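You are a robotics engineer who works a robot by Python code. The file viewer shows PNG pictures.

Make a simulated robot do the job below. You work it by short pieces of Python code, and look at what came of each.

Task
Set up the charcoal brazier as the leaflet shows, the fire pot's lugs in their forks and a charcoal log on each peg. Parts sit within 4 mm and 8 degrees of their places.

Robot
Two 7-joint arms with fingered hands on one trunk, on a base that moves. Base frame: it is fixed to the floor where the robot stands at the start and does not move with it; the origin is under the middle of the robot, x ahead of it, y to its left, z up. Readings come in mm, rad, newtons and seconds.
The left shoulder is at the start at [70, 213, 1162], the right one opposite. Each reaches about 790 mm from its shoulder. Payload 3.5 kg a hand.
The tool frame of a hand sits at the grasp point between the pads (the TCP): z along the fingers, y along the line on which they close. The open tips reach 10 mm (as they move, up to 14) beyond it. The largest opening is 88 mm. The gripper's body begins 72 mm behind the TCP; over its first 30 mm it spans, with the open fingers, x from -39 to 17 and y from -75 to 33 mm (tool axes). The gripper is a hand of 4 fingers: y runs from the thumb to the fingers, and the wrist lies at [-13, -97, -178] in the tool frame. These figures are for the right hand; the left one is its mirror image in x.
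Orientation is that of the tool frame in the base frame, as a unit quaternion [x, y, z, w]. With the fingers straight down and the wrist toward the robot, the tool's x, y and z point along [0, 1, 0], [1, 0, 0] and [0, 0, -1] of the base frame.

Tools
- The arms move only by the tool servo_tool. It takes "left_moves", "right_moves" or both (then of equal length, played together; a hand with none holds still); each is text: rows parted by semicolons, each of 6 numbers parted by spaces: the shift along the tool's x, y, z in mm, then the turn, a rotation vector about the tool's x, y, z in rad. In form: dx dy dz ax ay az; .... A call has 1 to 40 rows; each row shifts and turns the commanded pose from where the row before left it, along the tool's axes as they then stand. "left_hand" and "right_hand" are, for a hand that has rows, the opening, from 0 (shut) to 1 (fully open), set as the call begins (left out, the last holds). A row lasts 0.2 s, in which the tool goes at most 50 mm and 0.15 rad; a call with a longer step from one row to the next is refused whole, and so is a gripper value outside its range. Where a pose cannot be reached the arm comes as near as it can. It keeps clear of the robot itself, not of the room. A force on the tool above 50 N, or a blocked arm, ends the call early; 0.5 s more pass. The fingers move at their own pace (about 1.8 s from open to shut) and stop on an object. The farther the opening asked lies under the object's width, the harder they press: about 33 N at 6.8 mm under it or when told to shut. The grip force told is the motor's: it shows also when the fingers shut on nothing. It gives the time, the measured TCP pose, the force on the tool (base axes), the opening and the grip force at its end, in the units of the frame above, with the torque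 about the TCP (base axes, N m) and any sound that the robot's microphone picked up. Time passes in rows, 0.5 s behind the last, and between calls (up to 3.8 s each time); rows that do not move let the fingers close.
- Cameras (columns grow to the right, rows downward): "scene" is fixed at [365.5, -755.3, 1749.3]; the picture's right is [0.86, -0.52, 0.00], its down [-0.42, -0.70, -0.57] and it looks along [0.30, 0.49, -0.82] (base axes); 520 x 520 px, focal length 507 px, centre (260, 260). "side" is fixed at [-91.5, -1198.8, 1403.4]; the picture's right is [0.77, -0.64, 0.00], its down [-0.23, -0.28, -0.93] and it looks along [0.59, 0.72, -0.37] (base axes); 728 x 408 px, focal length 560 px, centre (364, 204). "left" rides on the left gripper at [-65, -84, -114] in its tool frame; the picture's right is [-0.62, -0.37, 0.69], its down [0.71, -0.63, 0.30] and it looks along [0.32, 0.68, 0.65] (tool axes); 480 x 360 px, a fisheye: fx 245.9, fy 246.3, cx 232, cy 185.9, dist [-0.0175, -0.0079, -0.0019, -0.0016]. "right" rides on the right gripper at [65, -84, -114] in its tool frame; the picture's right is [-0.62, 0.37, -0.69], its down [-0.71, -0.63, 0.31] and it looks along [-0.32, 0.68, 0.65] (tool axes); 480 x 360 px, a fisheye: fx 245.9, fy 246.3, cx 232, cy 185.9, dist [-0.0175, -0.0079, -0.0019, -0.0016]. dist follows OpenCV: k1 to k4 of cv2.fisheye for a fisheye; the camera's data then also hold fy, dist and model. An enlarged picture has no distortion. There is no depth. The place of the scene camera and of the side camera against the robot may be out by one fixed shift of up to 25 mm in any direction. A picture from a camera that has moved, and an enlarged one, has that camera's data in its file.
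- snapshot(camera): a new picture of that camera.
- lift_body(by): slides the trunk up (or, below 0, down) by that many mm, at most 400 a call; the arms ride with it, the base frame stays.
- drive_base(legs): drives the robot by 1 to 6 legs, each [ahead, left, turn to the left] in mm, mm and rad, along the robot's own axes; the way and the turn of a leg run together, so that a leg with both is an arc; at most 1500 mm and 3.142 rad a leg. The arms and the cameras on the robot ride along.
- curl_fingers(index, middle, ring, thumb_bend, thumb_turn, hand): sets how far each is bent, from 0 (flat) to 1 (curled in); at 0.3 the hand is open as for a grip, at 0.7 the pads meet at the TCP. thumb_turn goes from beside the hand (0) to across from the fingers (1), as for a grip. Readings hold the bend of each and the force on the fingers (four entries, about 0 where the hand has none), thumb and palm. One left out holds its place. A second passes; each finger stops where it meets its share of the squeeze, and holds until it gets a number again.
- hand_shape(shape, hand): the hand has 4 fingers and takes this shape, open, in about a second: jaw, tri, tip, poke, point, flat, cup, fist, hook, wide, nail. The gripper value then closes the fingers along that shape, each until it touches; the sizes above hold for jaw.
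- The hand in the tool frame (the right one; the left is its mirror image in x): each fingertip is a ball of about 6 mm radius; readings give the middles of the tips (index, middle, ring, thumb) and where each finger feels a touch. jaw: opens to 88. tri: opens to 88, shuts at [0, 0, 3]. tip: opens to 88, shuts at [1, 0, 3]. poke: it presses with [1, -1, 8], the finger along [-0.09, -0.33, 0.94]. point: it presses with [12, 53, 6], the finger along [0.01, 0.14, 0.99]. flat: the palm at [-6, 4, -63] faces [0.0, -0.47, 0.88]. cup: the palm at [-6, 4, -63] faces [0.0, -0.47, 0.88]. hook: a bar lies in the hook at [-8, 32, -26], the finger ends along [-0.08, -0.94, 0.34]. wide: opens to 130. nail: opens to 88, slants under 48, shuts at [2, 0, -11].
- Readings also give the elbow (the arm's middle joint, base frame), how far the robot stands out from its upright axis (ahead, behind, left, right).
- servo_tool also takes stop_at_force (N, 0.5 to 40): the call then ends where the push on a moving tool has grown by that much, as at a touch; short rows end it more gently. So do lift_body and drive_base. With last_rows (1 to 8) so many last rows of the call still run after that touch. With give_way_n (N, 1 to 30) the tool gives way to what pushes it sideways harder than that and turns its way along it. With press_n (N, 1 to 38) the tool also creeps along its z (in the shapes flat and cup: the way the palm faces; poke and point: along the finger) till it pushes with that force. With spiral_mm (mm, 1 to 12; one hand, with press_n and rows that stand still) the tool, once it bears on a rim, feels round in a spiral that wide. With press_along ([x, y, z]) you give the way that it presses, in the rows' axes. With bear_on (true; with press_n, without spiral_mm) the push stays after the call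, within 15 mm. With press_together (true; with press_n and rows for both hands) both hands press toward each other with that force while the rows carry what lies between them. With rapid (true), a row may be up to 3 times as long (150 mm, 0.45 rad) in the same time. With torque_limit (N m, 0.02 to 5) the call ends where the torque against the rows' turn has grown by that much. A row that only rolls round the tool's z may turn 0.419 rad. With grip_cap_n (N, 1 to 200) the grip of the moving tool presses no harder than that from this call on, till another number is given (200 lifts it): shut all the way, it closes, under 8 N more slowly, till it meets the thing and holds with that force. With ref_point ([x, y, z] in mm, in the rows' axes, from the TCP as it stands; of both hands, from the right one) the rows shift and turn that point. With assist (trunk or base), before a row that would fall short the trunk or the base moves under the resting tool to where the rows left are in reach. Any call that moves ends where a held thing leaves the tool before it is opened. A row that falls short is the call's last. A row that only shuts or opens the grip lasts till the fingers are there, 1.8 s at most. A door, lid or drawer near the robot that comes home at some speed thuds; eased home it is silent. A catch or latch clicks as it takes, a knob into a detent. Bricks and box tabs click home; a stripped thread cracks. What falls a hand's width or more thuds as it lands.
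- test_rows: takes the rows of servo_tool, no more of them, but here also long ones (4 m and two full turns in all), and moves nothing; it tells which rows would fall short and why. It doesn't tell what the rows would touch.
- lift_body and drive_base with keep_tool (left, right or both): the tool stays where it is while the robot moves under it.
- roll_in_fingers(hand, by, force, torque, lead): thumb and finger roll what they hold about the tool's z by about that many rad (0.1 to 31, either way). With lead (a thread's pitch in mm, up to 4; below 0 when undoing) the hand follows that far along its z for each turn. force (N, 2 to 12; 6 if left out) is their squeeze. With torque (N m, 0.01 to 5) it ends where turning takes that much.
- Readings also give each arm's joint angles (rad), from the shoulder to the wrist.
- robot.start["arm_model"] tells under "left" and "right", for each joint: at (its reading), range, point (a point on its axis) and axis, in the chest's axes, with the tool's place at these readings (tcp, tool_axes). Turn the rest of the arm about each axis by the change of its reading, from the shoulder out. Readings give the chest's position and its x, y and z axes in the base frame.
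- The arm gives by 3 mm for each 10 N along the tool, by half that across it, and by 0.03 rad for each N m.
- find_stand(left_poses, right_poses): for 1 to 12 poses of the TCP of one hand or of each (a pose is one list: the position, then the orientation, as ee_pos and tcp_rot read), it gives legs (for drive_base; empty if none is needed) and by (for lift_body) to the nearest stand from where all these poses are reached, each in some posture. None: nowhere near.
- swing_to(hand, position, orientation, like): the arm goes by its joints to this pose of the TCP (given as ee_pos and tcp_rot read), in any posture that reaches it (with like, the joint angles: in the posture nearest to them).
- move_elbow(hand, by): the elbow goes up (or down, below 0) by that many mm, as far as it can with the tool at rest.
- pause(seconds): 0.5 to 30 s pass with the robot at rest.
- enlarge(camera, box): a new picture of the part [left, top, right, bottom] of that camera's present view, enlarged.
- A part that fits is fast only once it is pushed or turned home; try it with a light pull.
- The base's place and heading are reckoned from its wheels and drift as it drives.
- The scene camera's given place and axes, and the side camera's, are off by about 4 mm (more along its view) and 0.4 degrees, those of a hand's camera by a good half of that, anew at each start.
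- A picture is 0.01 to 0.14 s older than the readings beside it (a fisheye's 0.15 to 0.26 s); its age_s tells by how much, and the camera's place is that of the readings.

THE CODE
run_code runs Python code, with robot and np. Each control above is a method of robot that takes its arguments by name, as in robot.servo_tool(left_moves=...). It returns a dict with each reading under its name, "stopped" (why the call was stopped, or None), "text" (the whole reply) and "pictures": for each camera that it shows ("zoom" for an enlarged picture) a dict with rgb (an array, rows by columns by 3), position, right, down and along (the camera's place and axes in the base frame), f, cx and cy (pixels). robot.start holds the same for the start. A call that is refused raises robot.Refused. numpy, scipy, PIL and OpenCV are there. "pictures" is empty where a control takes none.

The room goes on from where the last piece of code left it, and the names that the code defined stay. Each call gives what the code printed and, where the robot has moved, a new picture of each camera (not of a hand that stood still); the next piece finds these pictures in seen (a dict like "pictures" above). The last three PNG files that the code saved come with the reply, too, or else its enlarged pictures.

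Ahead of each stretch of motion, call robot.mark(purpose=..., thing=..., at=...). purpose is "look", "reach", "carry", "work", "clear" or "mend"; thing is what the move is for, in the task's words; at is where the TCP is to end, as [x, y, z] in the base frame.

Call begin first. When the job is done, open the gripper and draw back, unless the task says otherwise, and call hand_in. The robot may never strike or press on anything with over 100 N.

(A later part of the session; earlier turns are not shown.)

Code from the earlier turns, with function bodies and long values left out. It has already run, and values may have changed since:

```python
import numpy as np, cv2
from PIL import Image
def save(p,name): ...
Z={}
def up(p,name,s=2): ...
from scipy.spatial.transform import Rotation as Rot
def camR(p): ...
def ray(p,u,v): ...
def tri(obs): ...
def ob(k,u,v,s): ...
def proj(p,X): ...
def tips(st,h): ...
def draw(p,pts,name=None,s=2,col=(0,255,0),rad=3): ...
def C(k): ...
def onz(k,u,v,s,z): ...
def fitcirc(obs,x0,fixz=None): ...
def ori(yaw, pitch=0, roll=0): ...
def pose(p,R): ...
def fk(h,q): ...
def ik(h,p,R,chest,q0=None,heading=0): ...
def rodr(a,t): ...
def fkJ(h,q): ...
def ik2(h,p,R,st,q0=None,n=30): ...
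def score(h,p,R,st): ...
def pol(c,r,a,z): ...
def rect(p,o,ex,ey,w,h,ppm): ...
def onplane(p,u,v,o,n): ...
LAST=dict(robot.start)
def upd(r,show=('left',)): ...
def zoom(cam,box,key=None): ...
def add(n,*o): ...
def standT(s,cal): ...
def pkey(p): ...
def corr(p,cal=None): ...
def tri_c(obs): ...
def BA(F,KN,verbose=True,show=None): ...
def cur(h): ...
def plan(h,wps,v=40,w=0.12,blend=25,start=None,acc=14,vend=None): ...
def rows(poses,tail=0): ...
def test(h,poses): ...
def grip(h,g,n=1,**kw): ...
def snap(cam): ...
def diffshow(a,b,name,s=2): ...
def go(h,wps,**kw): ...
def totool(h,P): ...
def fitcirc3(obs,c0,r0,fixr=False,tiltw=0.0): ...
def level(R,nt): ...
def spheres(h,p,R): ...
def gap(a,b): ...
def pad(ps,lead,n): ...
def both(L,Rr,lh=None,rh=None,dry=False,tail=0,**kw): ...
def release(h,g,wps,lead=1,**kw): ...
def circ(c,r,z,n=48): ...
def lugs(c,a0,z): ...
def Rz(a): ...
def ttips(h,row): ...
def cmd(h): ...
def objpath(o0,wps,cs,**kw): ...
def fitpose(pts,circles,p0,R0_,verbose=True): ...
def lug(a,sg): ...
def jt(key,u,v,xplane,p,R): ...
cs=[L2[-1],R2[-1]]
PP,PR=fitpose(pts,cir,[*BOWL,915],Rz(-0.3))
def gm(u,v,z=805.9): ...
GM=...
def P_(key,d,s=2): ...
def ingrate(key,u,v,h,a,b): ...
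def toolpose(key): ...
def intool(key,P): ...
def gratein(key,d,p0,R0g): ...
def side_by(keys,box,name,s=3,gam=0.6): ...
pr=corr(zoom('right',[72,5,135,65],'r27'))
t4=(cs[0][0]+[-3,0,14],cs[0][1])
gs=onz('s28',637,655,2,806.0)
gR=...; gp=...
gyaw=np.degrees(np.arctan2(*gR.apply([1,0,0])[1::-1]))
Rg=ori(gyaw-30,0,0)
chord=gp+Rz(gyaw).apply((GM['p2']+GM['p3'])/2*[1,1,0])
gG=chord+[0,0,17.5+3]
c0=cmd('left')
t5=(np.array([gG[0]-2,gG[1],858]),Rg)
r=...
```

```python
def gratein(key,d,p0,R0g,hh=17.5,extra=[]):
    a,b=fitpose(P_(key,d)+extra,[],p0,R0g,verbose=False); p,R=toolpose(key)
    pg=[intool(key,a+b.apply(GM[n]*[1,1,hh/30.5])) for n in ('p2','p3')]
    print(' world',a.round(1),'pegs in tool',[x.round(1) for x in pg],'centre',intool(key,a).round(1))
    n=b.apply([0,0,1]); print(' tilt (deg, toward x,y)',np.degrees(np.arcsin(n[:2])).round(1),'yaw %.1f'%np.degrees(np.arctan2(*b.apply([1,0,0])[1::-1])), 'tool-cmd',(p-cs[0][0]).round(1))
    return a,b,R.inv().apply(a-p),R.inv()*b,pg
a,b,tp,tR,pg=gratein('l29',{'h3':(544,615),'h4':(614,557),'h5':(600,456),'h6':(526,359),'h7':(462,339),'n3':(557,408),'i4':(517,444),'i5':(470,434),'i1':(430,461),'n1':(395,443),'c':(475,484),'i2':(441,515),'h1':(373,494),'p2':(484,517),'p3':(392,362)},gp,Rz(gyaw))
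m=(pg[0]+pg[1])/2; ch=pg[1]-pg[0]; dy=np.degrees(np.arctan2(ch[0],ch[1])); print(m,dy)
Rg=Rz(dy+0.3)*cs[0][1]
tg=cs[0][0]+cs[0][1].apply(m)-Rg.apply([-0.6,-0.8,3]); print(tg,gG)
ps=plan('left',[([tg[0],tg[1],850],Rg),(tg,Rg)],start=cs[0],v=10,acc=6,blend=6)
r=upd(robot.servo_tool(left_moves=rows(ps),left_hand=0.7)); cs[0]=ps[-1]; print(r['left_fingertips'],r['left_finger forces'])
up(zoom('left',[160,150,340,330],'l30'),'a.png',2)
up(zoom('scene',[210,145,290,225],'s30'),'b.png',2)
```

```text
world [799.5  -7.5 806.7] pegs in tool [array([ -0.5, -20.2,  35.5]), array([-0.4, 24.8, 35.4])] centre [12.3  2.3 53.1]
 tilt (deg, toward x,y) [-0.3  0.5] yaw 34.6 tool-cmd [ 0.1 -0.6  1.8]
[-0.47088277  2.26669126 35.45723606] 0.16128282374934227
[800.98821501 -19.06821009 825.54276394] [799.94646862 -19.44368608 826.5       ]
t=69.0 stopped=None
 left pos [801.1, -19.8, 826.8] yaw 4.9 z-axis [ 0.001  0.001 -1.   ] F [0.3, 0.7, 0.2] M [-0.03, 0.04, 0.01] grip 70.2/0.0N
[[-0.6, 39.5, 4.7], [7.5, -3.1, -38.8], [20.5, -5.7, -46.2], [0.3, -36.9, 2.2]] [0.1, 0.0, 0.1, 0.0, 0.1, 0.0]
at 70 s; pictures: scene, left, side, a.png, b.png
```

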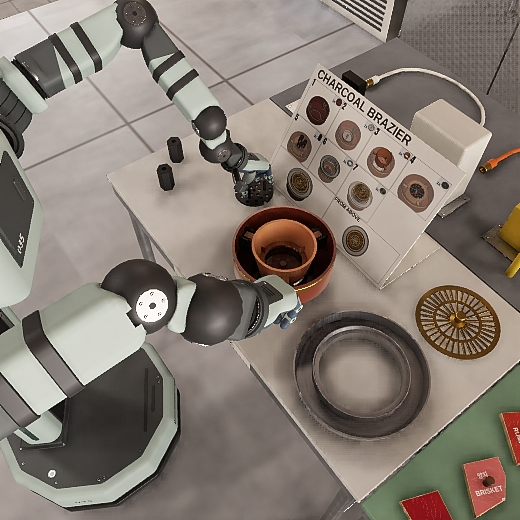

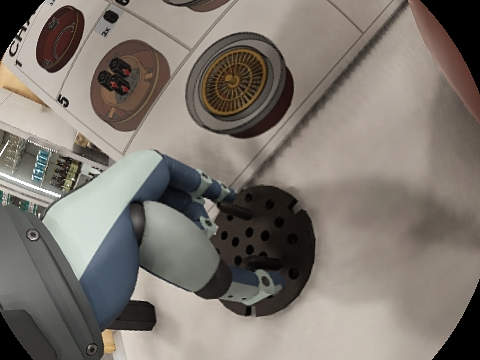

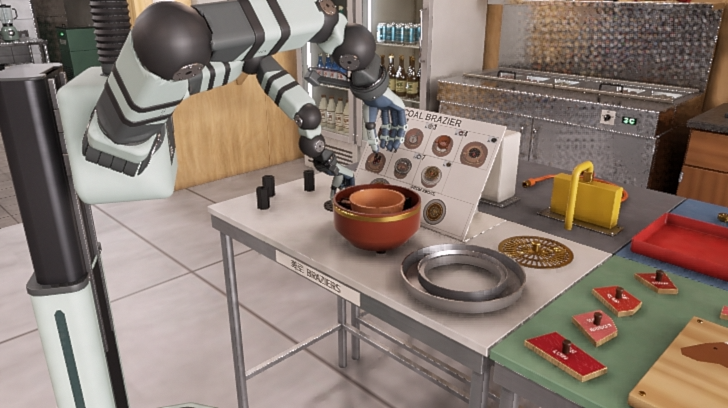

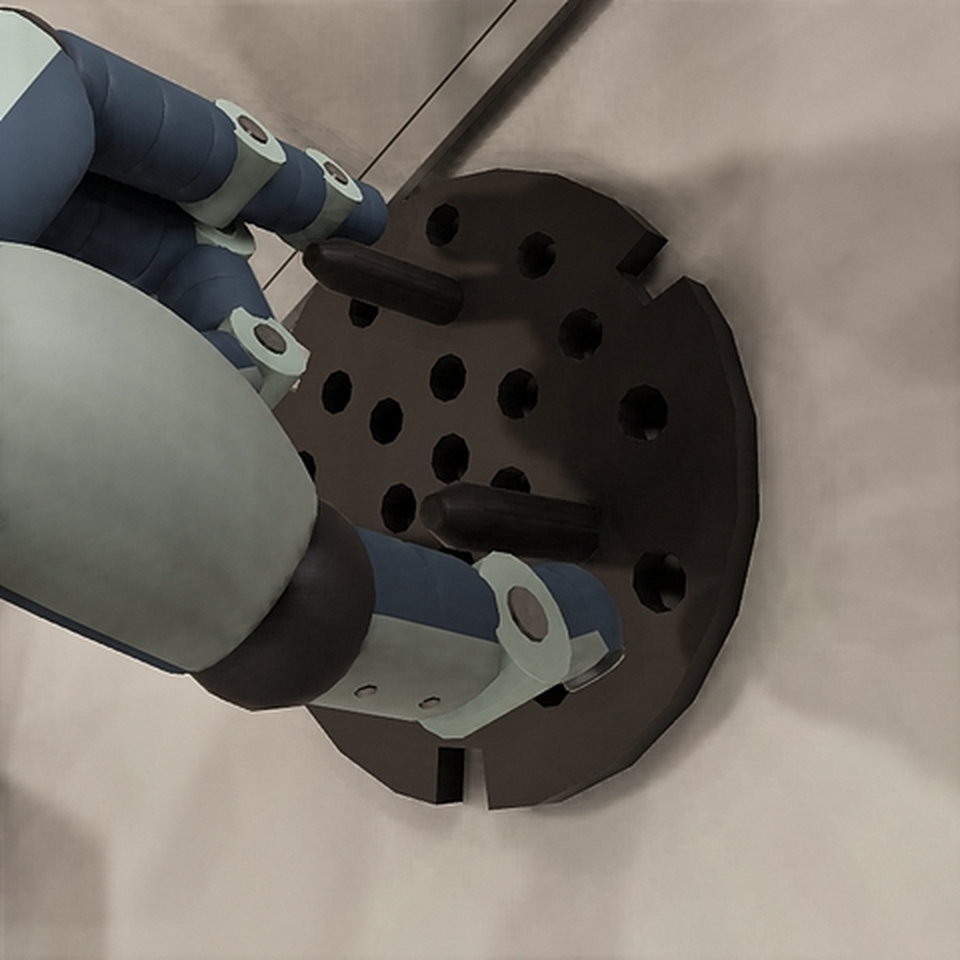

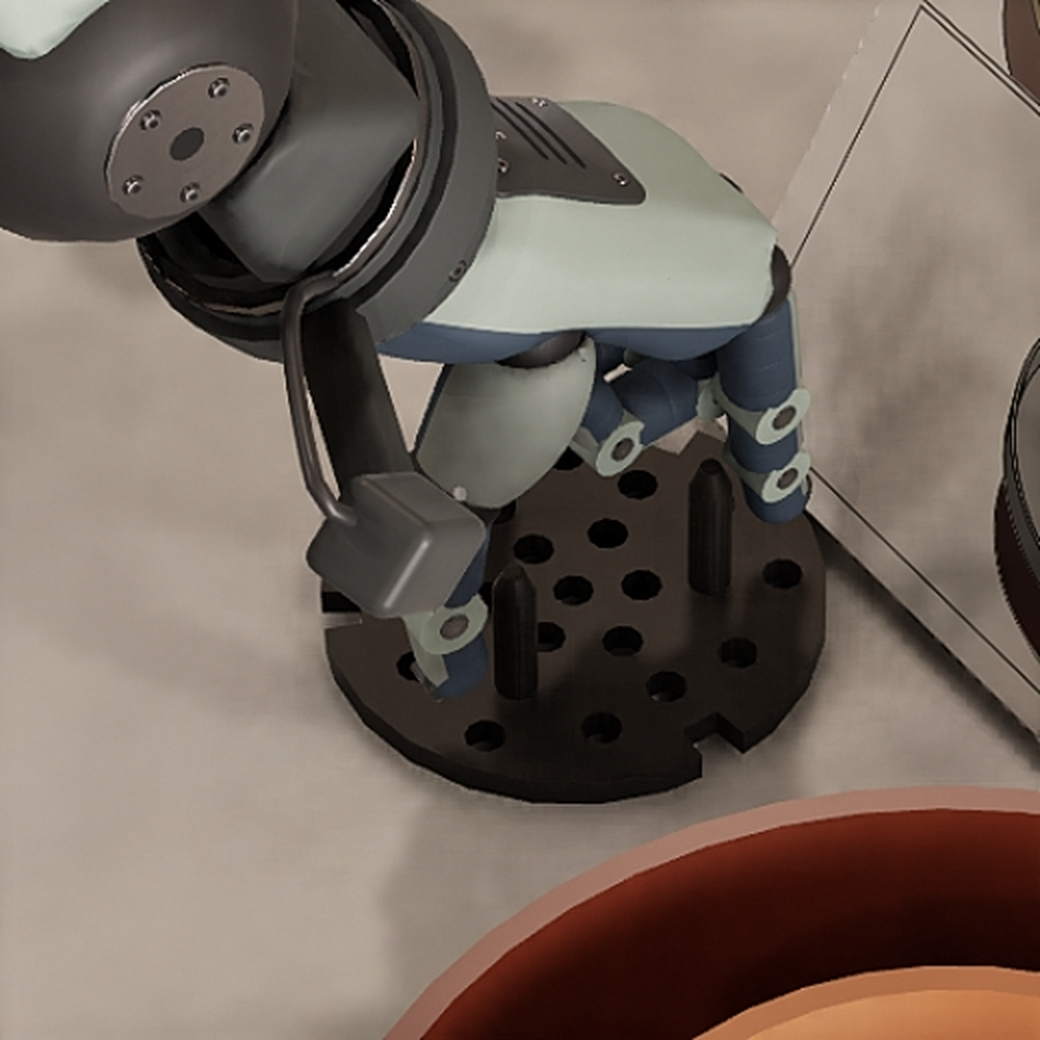

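```python
a,b,tp,tR,pg=gratein('l30',{'h4':(659,581),'h5':(643,412),'h6':(536,255),'h7':(442,225),'n3':(580,334),'i4':(518,393),'i5':(447,377),'i1':(386,421),'n1':(336,391),'c':(450,458),'i2':(398,507),'p2':(430,515),'p3':(311,258),'N2-':(436,803),'N2+':(490,809)},gp,Rz(gyaw))
def tipray(key,u,v,z=3.0):
    p,R=toolpose(key); return R.inv().apply(onplane(C(key),u/2,v/2,p+R.apply([0,0,z]),R.apply([0,0,1]))-p).round(1)
print('index',tipray('l30',357,213),'thumb',tipray('l30',563,618))
gs=onz('s30',572,590,2,806.0)
for nm,u,v in (('index',778,492),('thumb',454,668)):
    for hh in (16,18,20):
        q=ingrate('s30',u,v,hh,gs,Rz(gyaw)); mid=(GM['p2']+GM['p3'])/2; print(nm,hh,Rz(30).apply(q-mid*[1,1,0]).round(1))
side_by(['l30'],[130,50,330,360],'a.png',3,0.55)
```

```text
world [801.2  -5.6 806. ] pegs in tool [array([  0.4, -23.5,   3. ]), array([-0. , 21.5,  2.8])] centre [13.  -0.8 20.6]
 tilt (deg, toward x,y) [-0.4  0.6] yaw 34.2 tool-cmd [2.  0.6 1. ]
index [-3.  33.8  3. ] thumb [ -1.4 -38.1   3. ]
index 16 [37.6 -1.7 16. ]
index 18 [36.4 -3.1 18. ]
index 20 [35.3 -4.6 20. ]
thumb 16 [-37.3  -1.8  16. ]
thumb 18 [-38.3  -3.3  18. ]
thumb 20 [-39.3  -4.8  20. ]
at 70 s; pictures: a.png
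```

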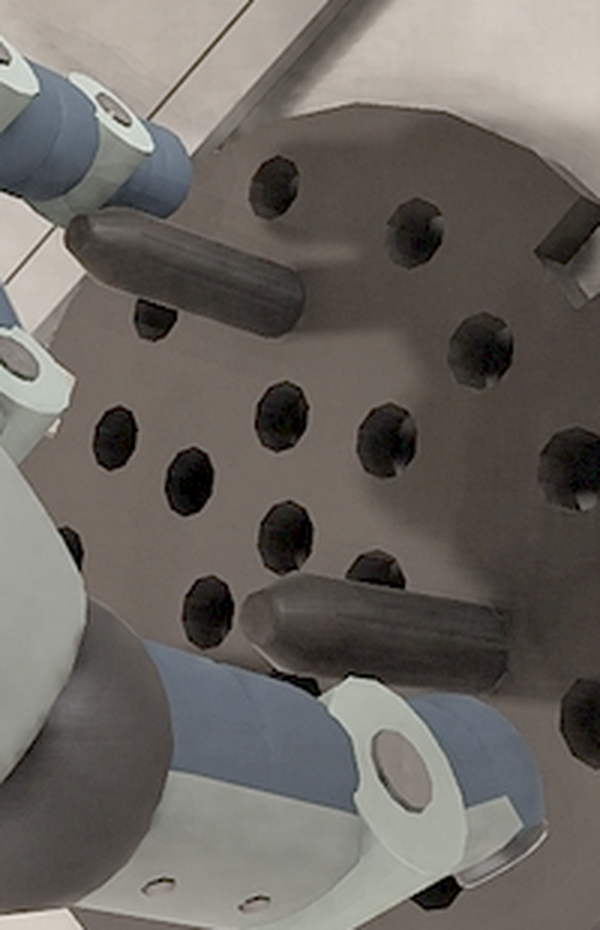

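```python
r=grip('left',0.0,n=4,grip_cap_n=7.5)
up(zoom('left',[160,150,340,330],'l31'),'a.png',2)
up(zoom('scene',[210,145,290,225],'s31'),'b.png',2)
```

```text
t=73.5 stopped=None
 left pos [801.2, -19.4, 826.6] yaw 4.9 z-axis [ 0.  0. -1.] F [-0.8, -0.8, 0.2] M [0.02, 0.05, 0.03] grip 55.7/7.8N
  tips [[-0.4, 34.8, 4.4], [7.2, -1.8, -48.7], [20.7, -3.9, -54.1], [-0.1, -26.6, 2.6]] [4.2, 0.0, 0.1, 0.0, 5.1, 0.1] [0.42, 1.0, 1.0, 0.51, 1.0]
  > left joints allow a turn about the tool's z of: [2.967, -1.396]
at 74 s; pictures: scene, left, side, a.png, b.png
```

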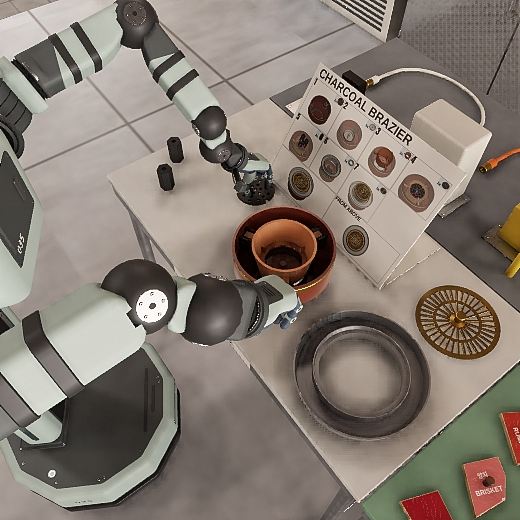

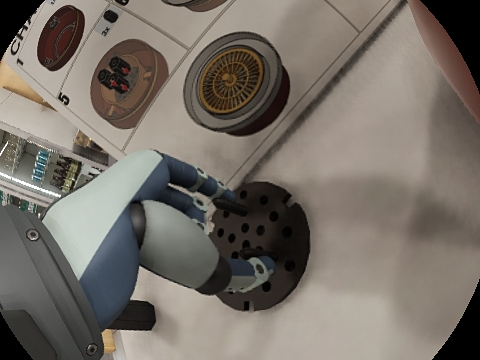

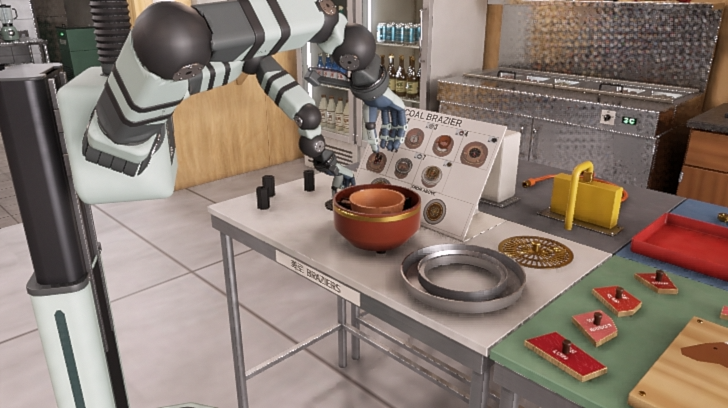

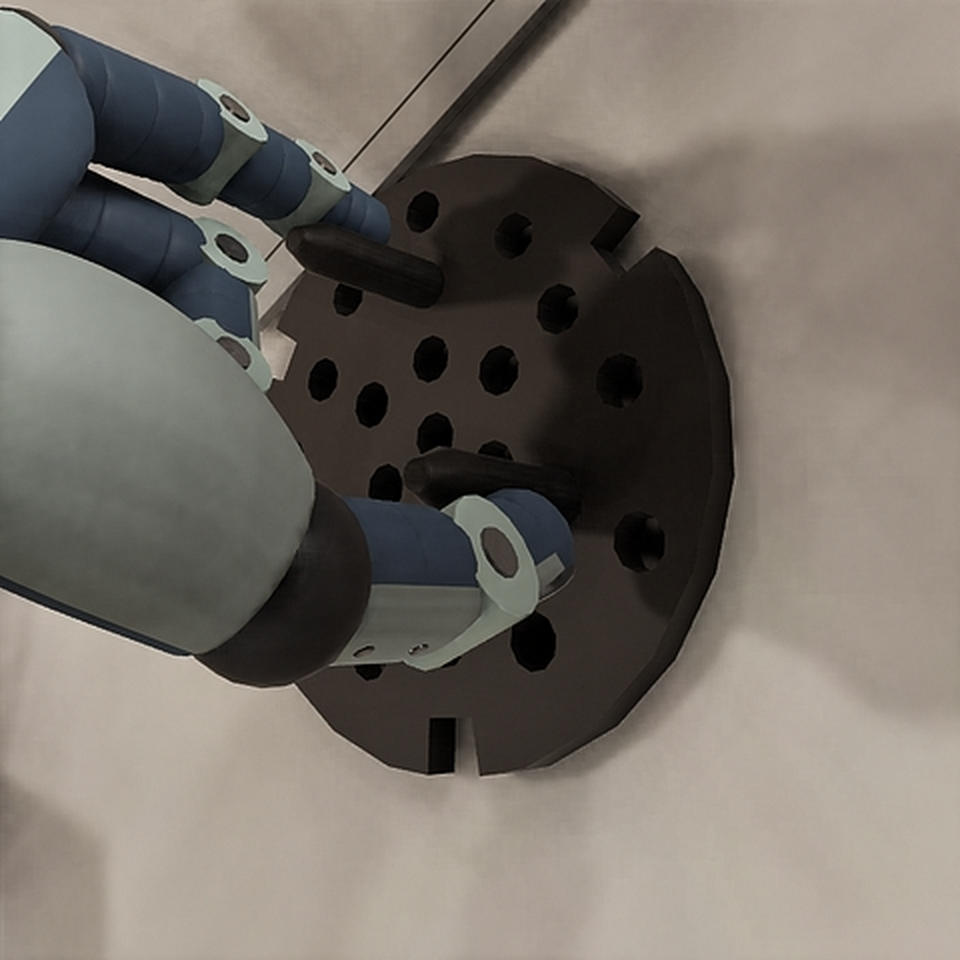

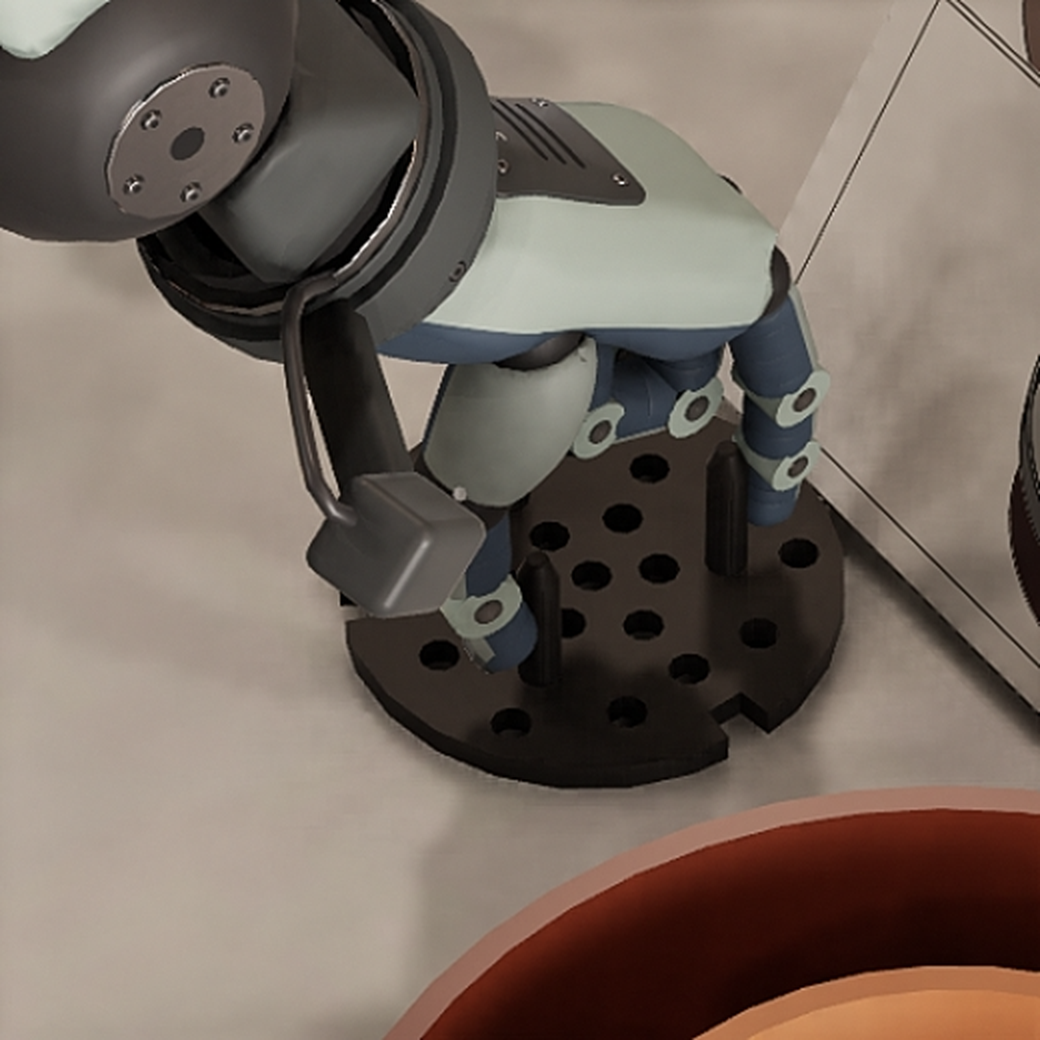

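```python
a,b,tp,tR,pg=gratein('l31',{'h4':(640,541),'h5':(619,380),'h6':(513,235),'h7':(422,211),'n3':(557,308),'i4':(498,370),'i5':(430,358),'i1':(371,404),'n1':(322,379),'h3':(533,640),'p2':(414,472),'p3':(294,243),'N2-':(428,774),'N2+':(481,776)},gp,Rz(gyaw))
print('index',tipray('l31',358,221),'thumb',tipray('l31',516,547))
```

```text
world [806.   -4.3 805.9] pegs in tool [array([  0. , -18.1,   2.8]), array([ 1.5, 26.9,  2.8])] centre [13.6  4.  20.4]
 tilt (deg, toward x,y) [-0.2  0.3] yaw 36.6 tool-cmd [2.2 0.9 0.7]
index [-2.4 32.4  3. ] thumb [ -0.2 -27.5   3. ]
at 74 s; pictures: none, as the robot has not moved
```

```python
def track(k0,k1,d,win=11,search=22):
    A=cv2.cvtColor(Z[k0]['rgb'],cv2.COLOR_RGB2GRAY).astype(np.float32); B=cv2.cvtColor(Z[k1]['rgb'],cv2.COLOR_RGB2GRAY).astype(np.float32); out={}
    A=np.log(A+8); B=np.log(B+8)
    for n,(u,v) in d.items():
        t=cv2.getRectSubPix(A,(2*win+1,2*win+1),(u/2-.5,v/2-.5)); S=cv2.getRectSubPix(B,(2*(win+search)+1,)*2,(u/2-.5,v/2-.5))
        m=cv2.matchTemplate(S,t,cv2.TM_CCOEFF_NORMED); j,i=np.unravel_index(m.argmax(),m.shape)
        f=lambda a,b,c:0.5*(a-c)/(a-2*b+c)
        di=f(*m[j,i-1:i+2]) if 0<i<m.shape[1]-1 else 0; dj=f(*m[j-1:j+2,i]) if 0<j<m.shape[0]-1 else 0
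        out[n]=(round(float(u+2*(i+di-search)),1),round(float(v+2*(j+dj-search)),1))
    return out
d31={'h4':(640,541),'h5':(619,380),'h6':(513,235),'h7':(422,211),'n3':(557,308),'i4':(498,370),'i5':(430,358),'i1':(371,404),'n1':(322,379),'h3':(533,640),'p2':(414,472),'p3':(294,243),'N2-':(428,774),'N2+':(481,776)}
r=grip('left',0.0,n=3,grip_cap_n=12)
up(zoom('left',[160,150,340,330],'l32'),'a.png',2)
d32=track('l31','l32',d31,search=14); a,b,tp,tR,pg=gratein('l32',d32,a,b)
```

```text
t=74.2 stopped=None
 left pos [802.1, -19.3, 825.0] yaw 4.9 z-axis [-0.001  0.001 -1.   ] F [-1.5, -0.8, -0.7] M [-0.01, 0.04, 0.0] grip 52.3/12.0N
  tips [[0.4, 34.7, 4.7], [7.2, -1.8, -48.7], [20.9, -2.7, -55.9], [0.7, -25.1, 2.4]] [9.0, 0.0, 0.0, 0.0, 9.8, 0.0] [0.43, 1.0, 1.0, 0.52, 1.0]
  > left joints allow a turn about the tool's z of: [2.967, -1.396]
 world [806.3  -3.9 805.9] pegs in tool [array([ -0. , -17.9,   2.6]), array([ 1.7, 27.1,  2.6])] centre [13.7  4.1 20.2]
 tilt (deg, toward x,y) [-0.2  0.3] yaw 37.0 tool-cmd [2.3 1.1 0.5]
at 74 s; pictures: scene, left, side, a.png
```

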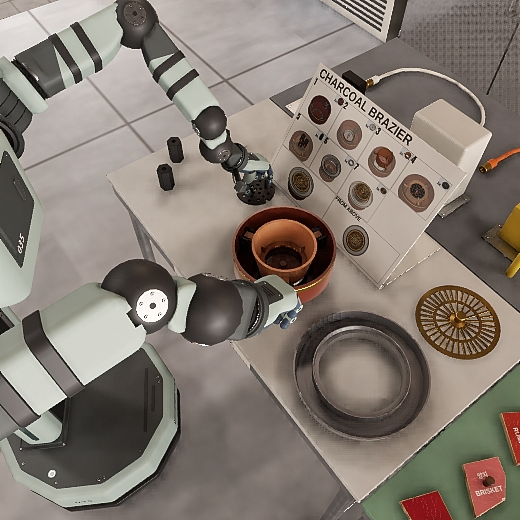

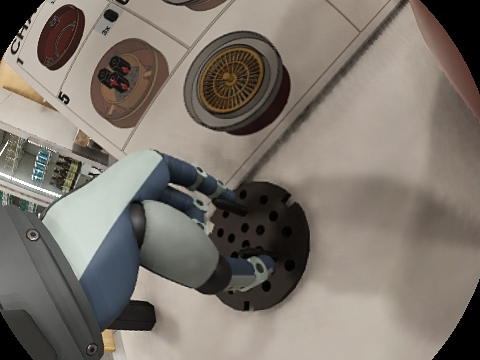

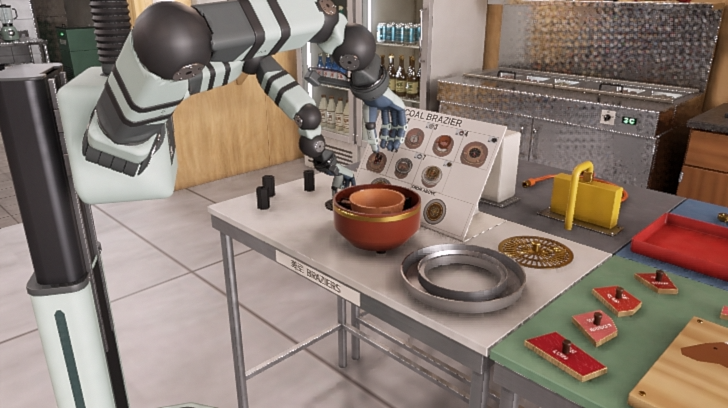

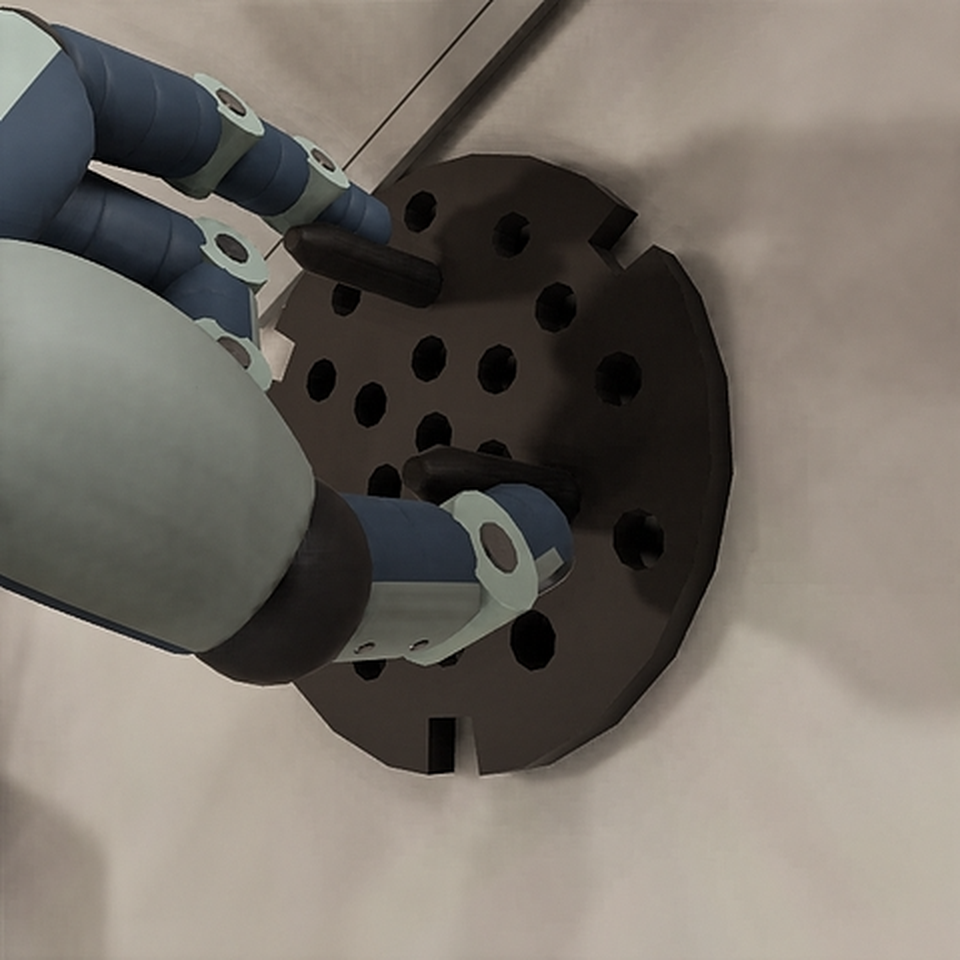

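```python
robot.mark(purpose='carry',thing='grate',at=[float(PP[0]-8),float(PP[1]-13),886.0])
t4=(cs[0][0]+[-5,0,12],cs[0][1])
r=go('left',[t4],start=cs[0],v=8,acc=5); cs[0]=t4
print(r['left_fingertips'],r['left_finger forces'])
up(zoom('left',[160,150,340,330],'l33'),'a.png',2)
up(zoom('scene',[210,145,290,225],'s33'),'b.png',2)
d33=track('l32','l33',d32,search=14); print(d33); a,b,tp,tR,pg=gratein('l33',d33,a+[-5,0,12],b)
```

```text
t=75.4 stopped=stopped in row 4 (left hand): the held thing left the tool; the commanded pose is now the measured one
 left pos [799.0, -19.5, 834.3] yaw 4.9 z-axis [ 0.003  0.    -1.   ] F [-0.9, -1.1, 0.3] M [0.0, 0.03, 0.01] grip 15.8/12.1N
  rows 4 err [ 3.  -0.4 -3.2] [ 0.01 -0.16 -0.02]
  > left joints allow a turn about the tool's z of: [4.712, -1.396]
  > stopped in row 4 (left hand): the held thing left the tool; the commanded pose is now the measured one
  vs chain [  5.9   0.3 -35.1] [-0.08 -0.13  0.42]
[[-1.6, 10.2, 1.3], [7.2, -1.8, -48.7], [20.9, -2.7, -55.9], [-2.7, 1.7, -1.0]] [0.1, 0.0, 0.1, 0.0, 0.1, 0.1]
{'h4': (627.0, 510.9), 'h5': (604.4, 359.4), 'h6': (495.0, 206.1), 'h7': (417.5, 233.7), 'n3': (529.6, 308.2), 'i4': (473.4, 397.0), 'i5': (451.6, 358.5), 'i1': (397.4, 418.9), 'n1': (310.0, 407.3), 'h3': (509.5, 663.2), 'p2': (440.3, 483.7), 'p3': (264.3, 270.7), 'N2-': (399.9, 752.9), 'N2+': (452.9, 775.8)}
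 world [801.8  -3.3 815.1] pegs in tool [array([  0.4, -14.8,  -0.1]), array([ 5.4, 29.7,  4.4])] centre [16.1  4.3 19.2]
 tilt (deg, toward x,y) [ 5.7 -0.6] yaw 41.2 tool-cmd [ 2.8 -0.7 -3.3]
at 76 s; pictures: scene, left, side, a.png, b.png
```

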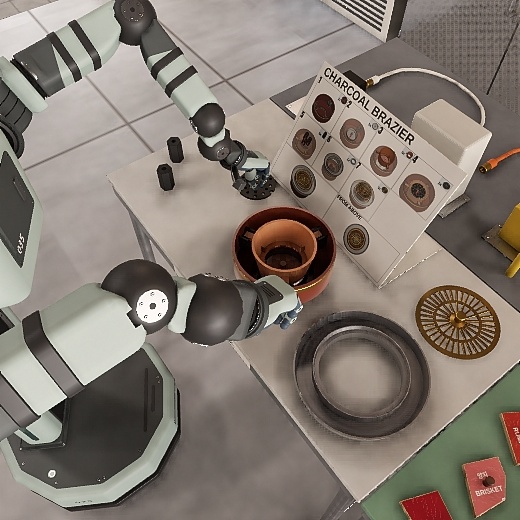

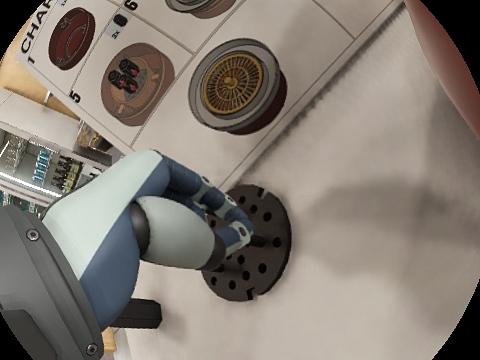

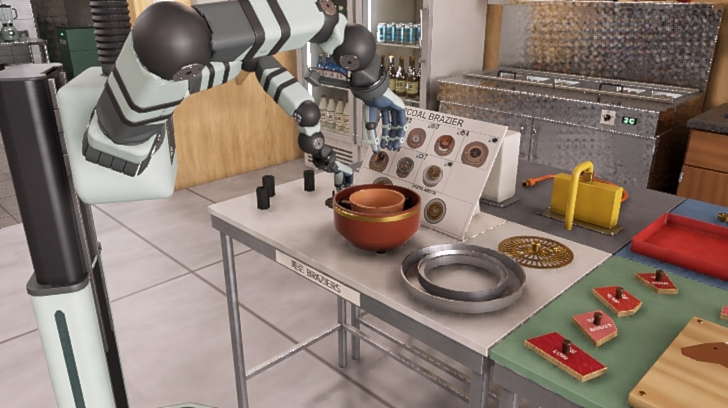

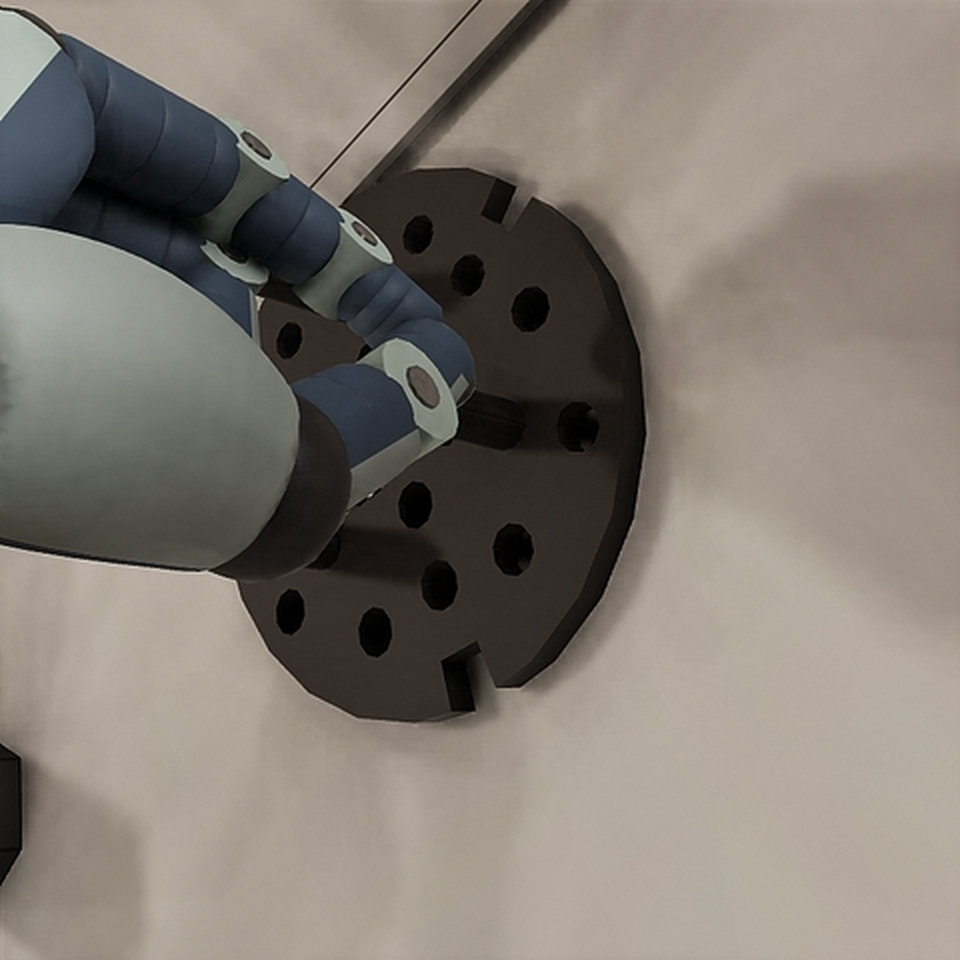

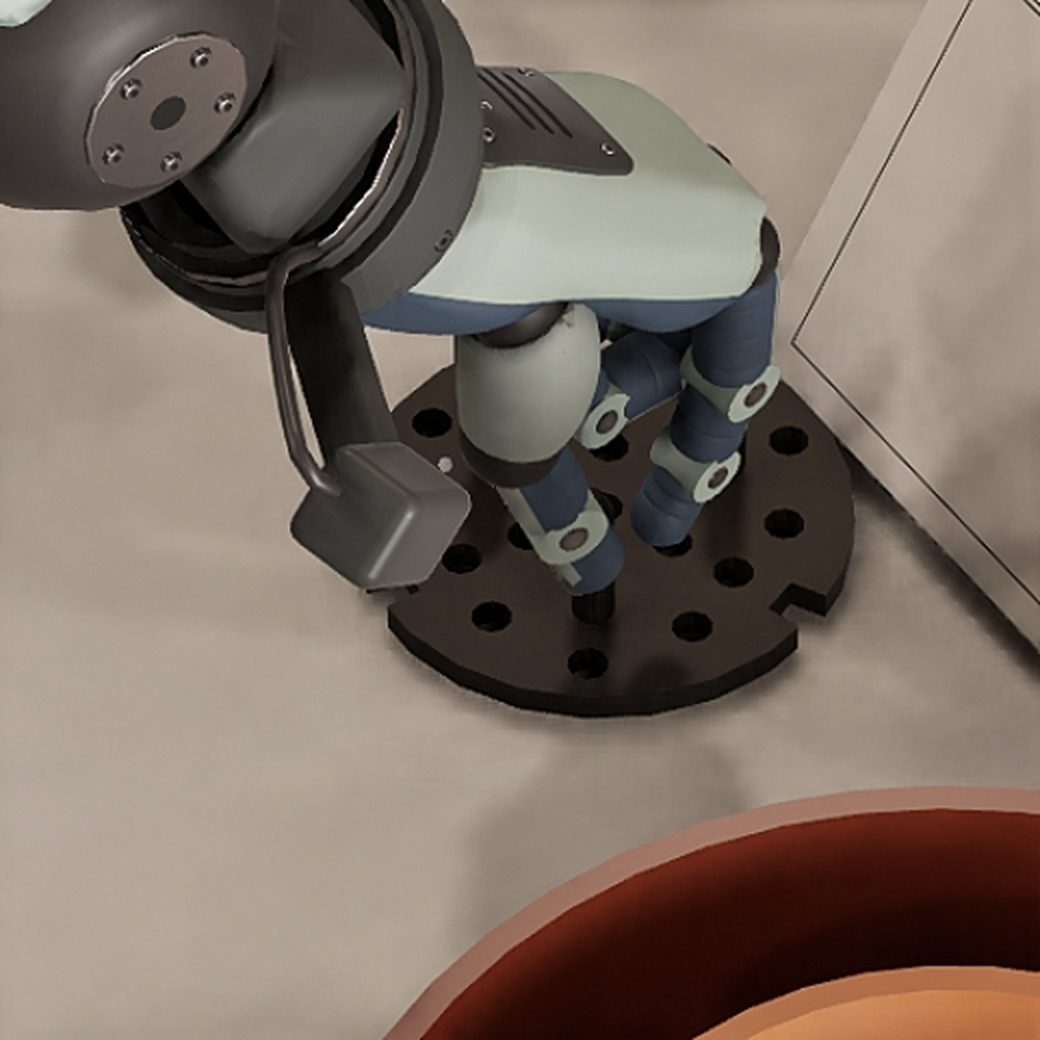

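```python
print(LAST['text'])
s=robot.snapshot(camera='scene')['pictures']['scene']
from PIL import Image
Image.fromarray(s['rgb']).resize((1040,1040),Image.LANCZOS).save('sc.png')
l=robot.snapshot(camera='left')['pictures']['left']
Image.fromarray(l['rgb']).resize((960,720),Image.LANCZOS).save('lf.png')
Image.fromarray(Z['s33']['rgb']).resize((Z['s33']['rgb'].shape[1]*2,Z['s33']['rgb'].shape[0]*2),Image.LANCZOS).save('s33.png')
```

```text
clock: 75.4
left_ee_pos: [799.0, -19.5, 834.3]
left_tcp_rot: [0.676, 0.737, 0.001, 0.001]
left_ft_force: [-0.9, -1.1, 0.3]
left_moment: [0.0, 0.03, 0.01]
left_grip_width: 15.8
left_finger_force: 12.1
left_shape: tip
left_bend: [0.69, 1.0, 1.0, 0.77, 1.0]
left_finger forces: [0.1, 0.0, 0.1, 0.0, 0.1, 0.1]
left_fingertips: [[-1.6, 10.2, 1.3], [7.2, -1.8, -48.7], [20.9, -2.7, -55.9], [-2.7, 1.7, -1.0]]
left_joint angles: [1.901, 0.595, 0.714, 1.754, 0.906, 0.494, 0.058]
left_elbow: [632.4, 151.2, 1221.6]
right_ee_pos: [539.6, -470.9, 1125.6]
right_tcp_rot: [0.607, 0.794, 0.002, 0.001]
right_ft_force: [0.1, -0.4, -0.3]
right_moment: [0.02, 0.03, 0.04]
right_grip_width: 17.4
right_finger_force: 0.0
right_shape: jaw
right_bend: [0.63, 0.62, 0.63, 0.62, 1.0]
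right_finger forces: [0.1, 0.0, 0.1, 0.0, 0.0, 0.0]
right_fingertips: [[4.1, 13.8, 3.2], [-9.6, 14.7, 2.6], [-23.1, 14.8, -0.4], [0.7, -14.7, 1.3]]
right_joint angles: [2.669, 0.888, 0.747, 1.803, 0.806, -0.513, -1.213]
right_elbow: [167.5, -505.4, 1330.3]
left joints allow a turn about the tool's z of: [4.712, -1.396]
trunk travel left (down, up): [-723.0, 117.0]
robot x, y, heading: [185.9, -43.7, -0.444]
stands out: [580.0, 265.0, 439.0, 508.0]
chest position: [191.4, -42.9, 1159.2]
chest axes: [[0.9044, -0.4266, -0.0033], [0.4266, 0.9044, 0.0005], [0.0028, -0.0019, 1.0]]
stopped in row 4 (left hand): the held thing left the tool; the commanded pose is now the measured one
at 76 s; pictures: sc.png, lf.png, s33.png
```

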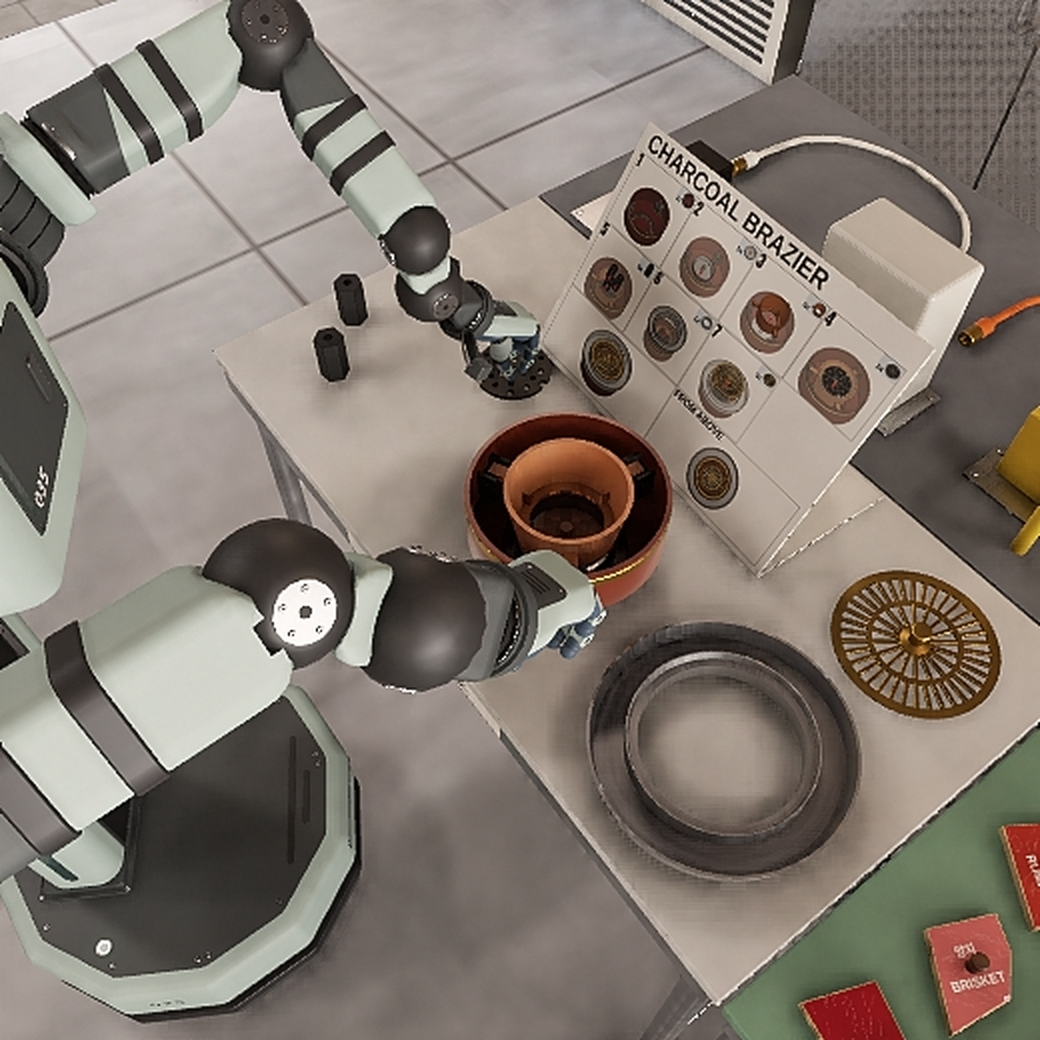

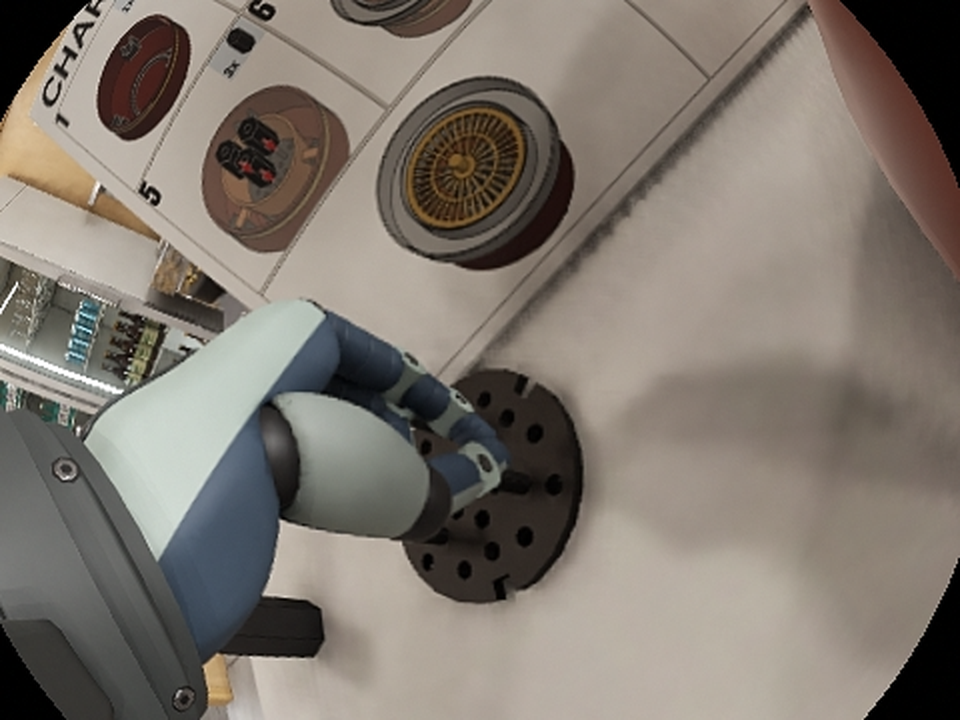

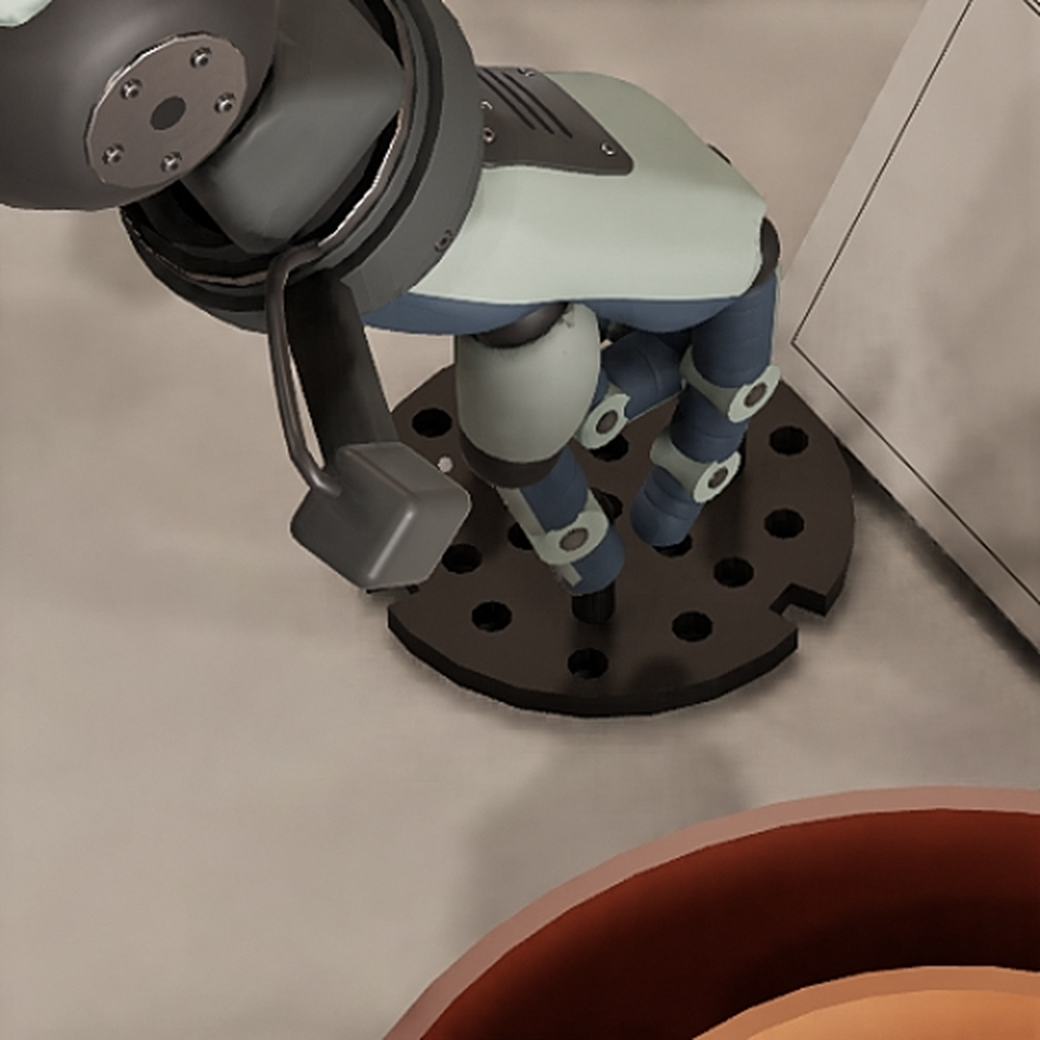

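```python
ds=dict(h4=(587,663),h3=(491,616),h5=(692,626),h6=(783,523),h7=(788,440),n3=(733,572),n2=(461,558))
dl=dict(h4=(577,426),h3=(513,549),h5=(530,309),h6=(418,234),n3=(467,275),n2=(439,584),h2=(375,631))
a,b=fitpose(P_('s33',ds)+P_('l33',dl),[],np.array([812,5,806.]),Rot.from_euler('z',50,degrees=True))
print(a,b.as_euler('zyx',degrees=True))
GP,GR=a,b
for n in ('p1','p2','p3'): print(n,(a+b.apply(GM[n])).round(1))
pts=np.array([a+b.apply(v) for v in GM.values()])
draw(C('s33'),pts,'a.png'); draw(C('l33'),pts,'b.png')
cs[0]=cmd('left'); print(cs[0][0], cs[0][1].as_quat())
print(toolpose('l33')[0])
print(tips(LAST,'left').round(1))
```

```text
pose [813.7   6.5 807.6] rot vs nominal (deg) [-0.9 -0.   4.9] res [ 0.4  0.4  0.2  0.6  0.4  0.2  0.4  0.4  0.1  0.3  0.3  0.2  0.1  0.8 -0.3  0.3 -0.4  0.9 -0.5 -0.2 -0.5 -0.3 -0.4 -0.2 -0.4  1.  -0.4  1.2]
[813.67663894   6.48531067 807.59618766] [54.89003162 -0.05160587 -0.89474913]
p1 [802.7  30.5 837.7]
p2 [798.7 -14.3 838.4]
p3 [839.5   4.6 838.2]
  meas-cmd left [ 2.  -1.2  6.1] [-0.   -0.05  0.1 ] 1.6s
[796.96153403 -18.33065587 828.17134772] [0.67656262 0.73638443 0.00073687 0.00067669]
[798.78979451 -19.77729329 834.26297295]
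[[809.3 -20.2 833. ]
 [796.4 -12.5 883. ]
 [794.4   1.1 890.2]
 [800.9 -22.  835.3]]
at 76 s; pictures: scene, side, a.png, b.png
```

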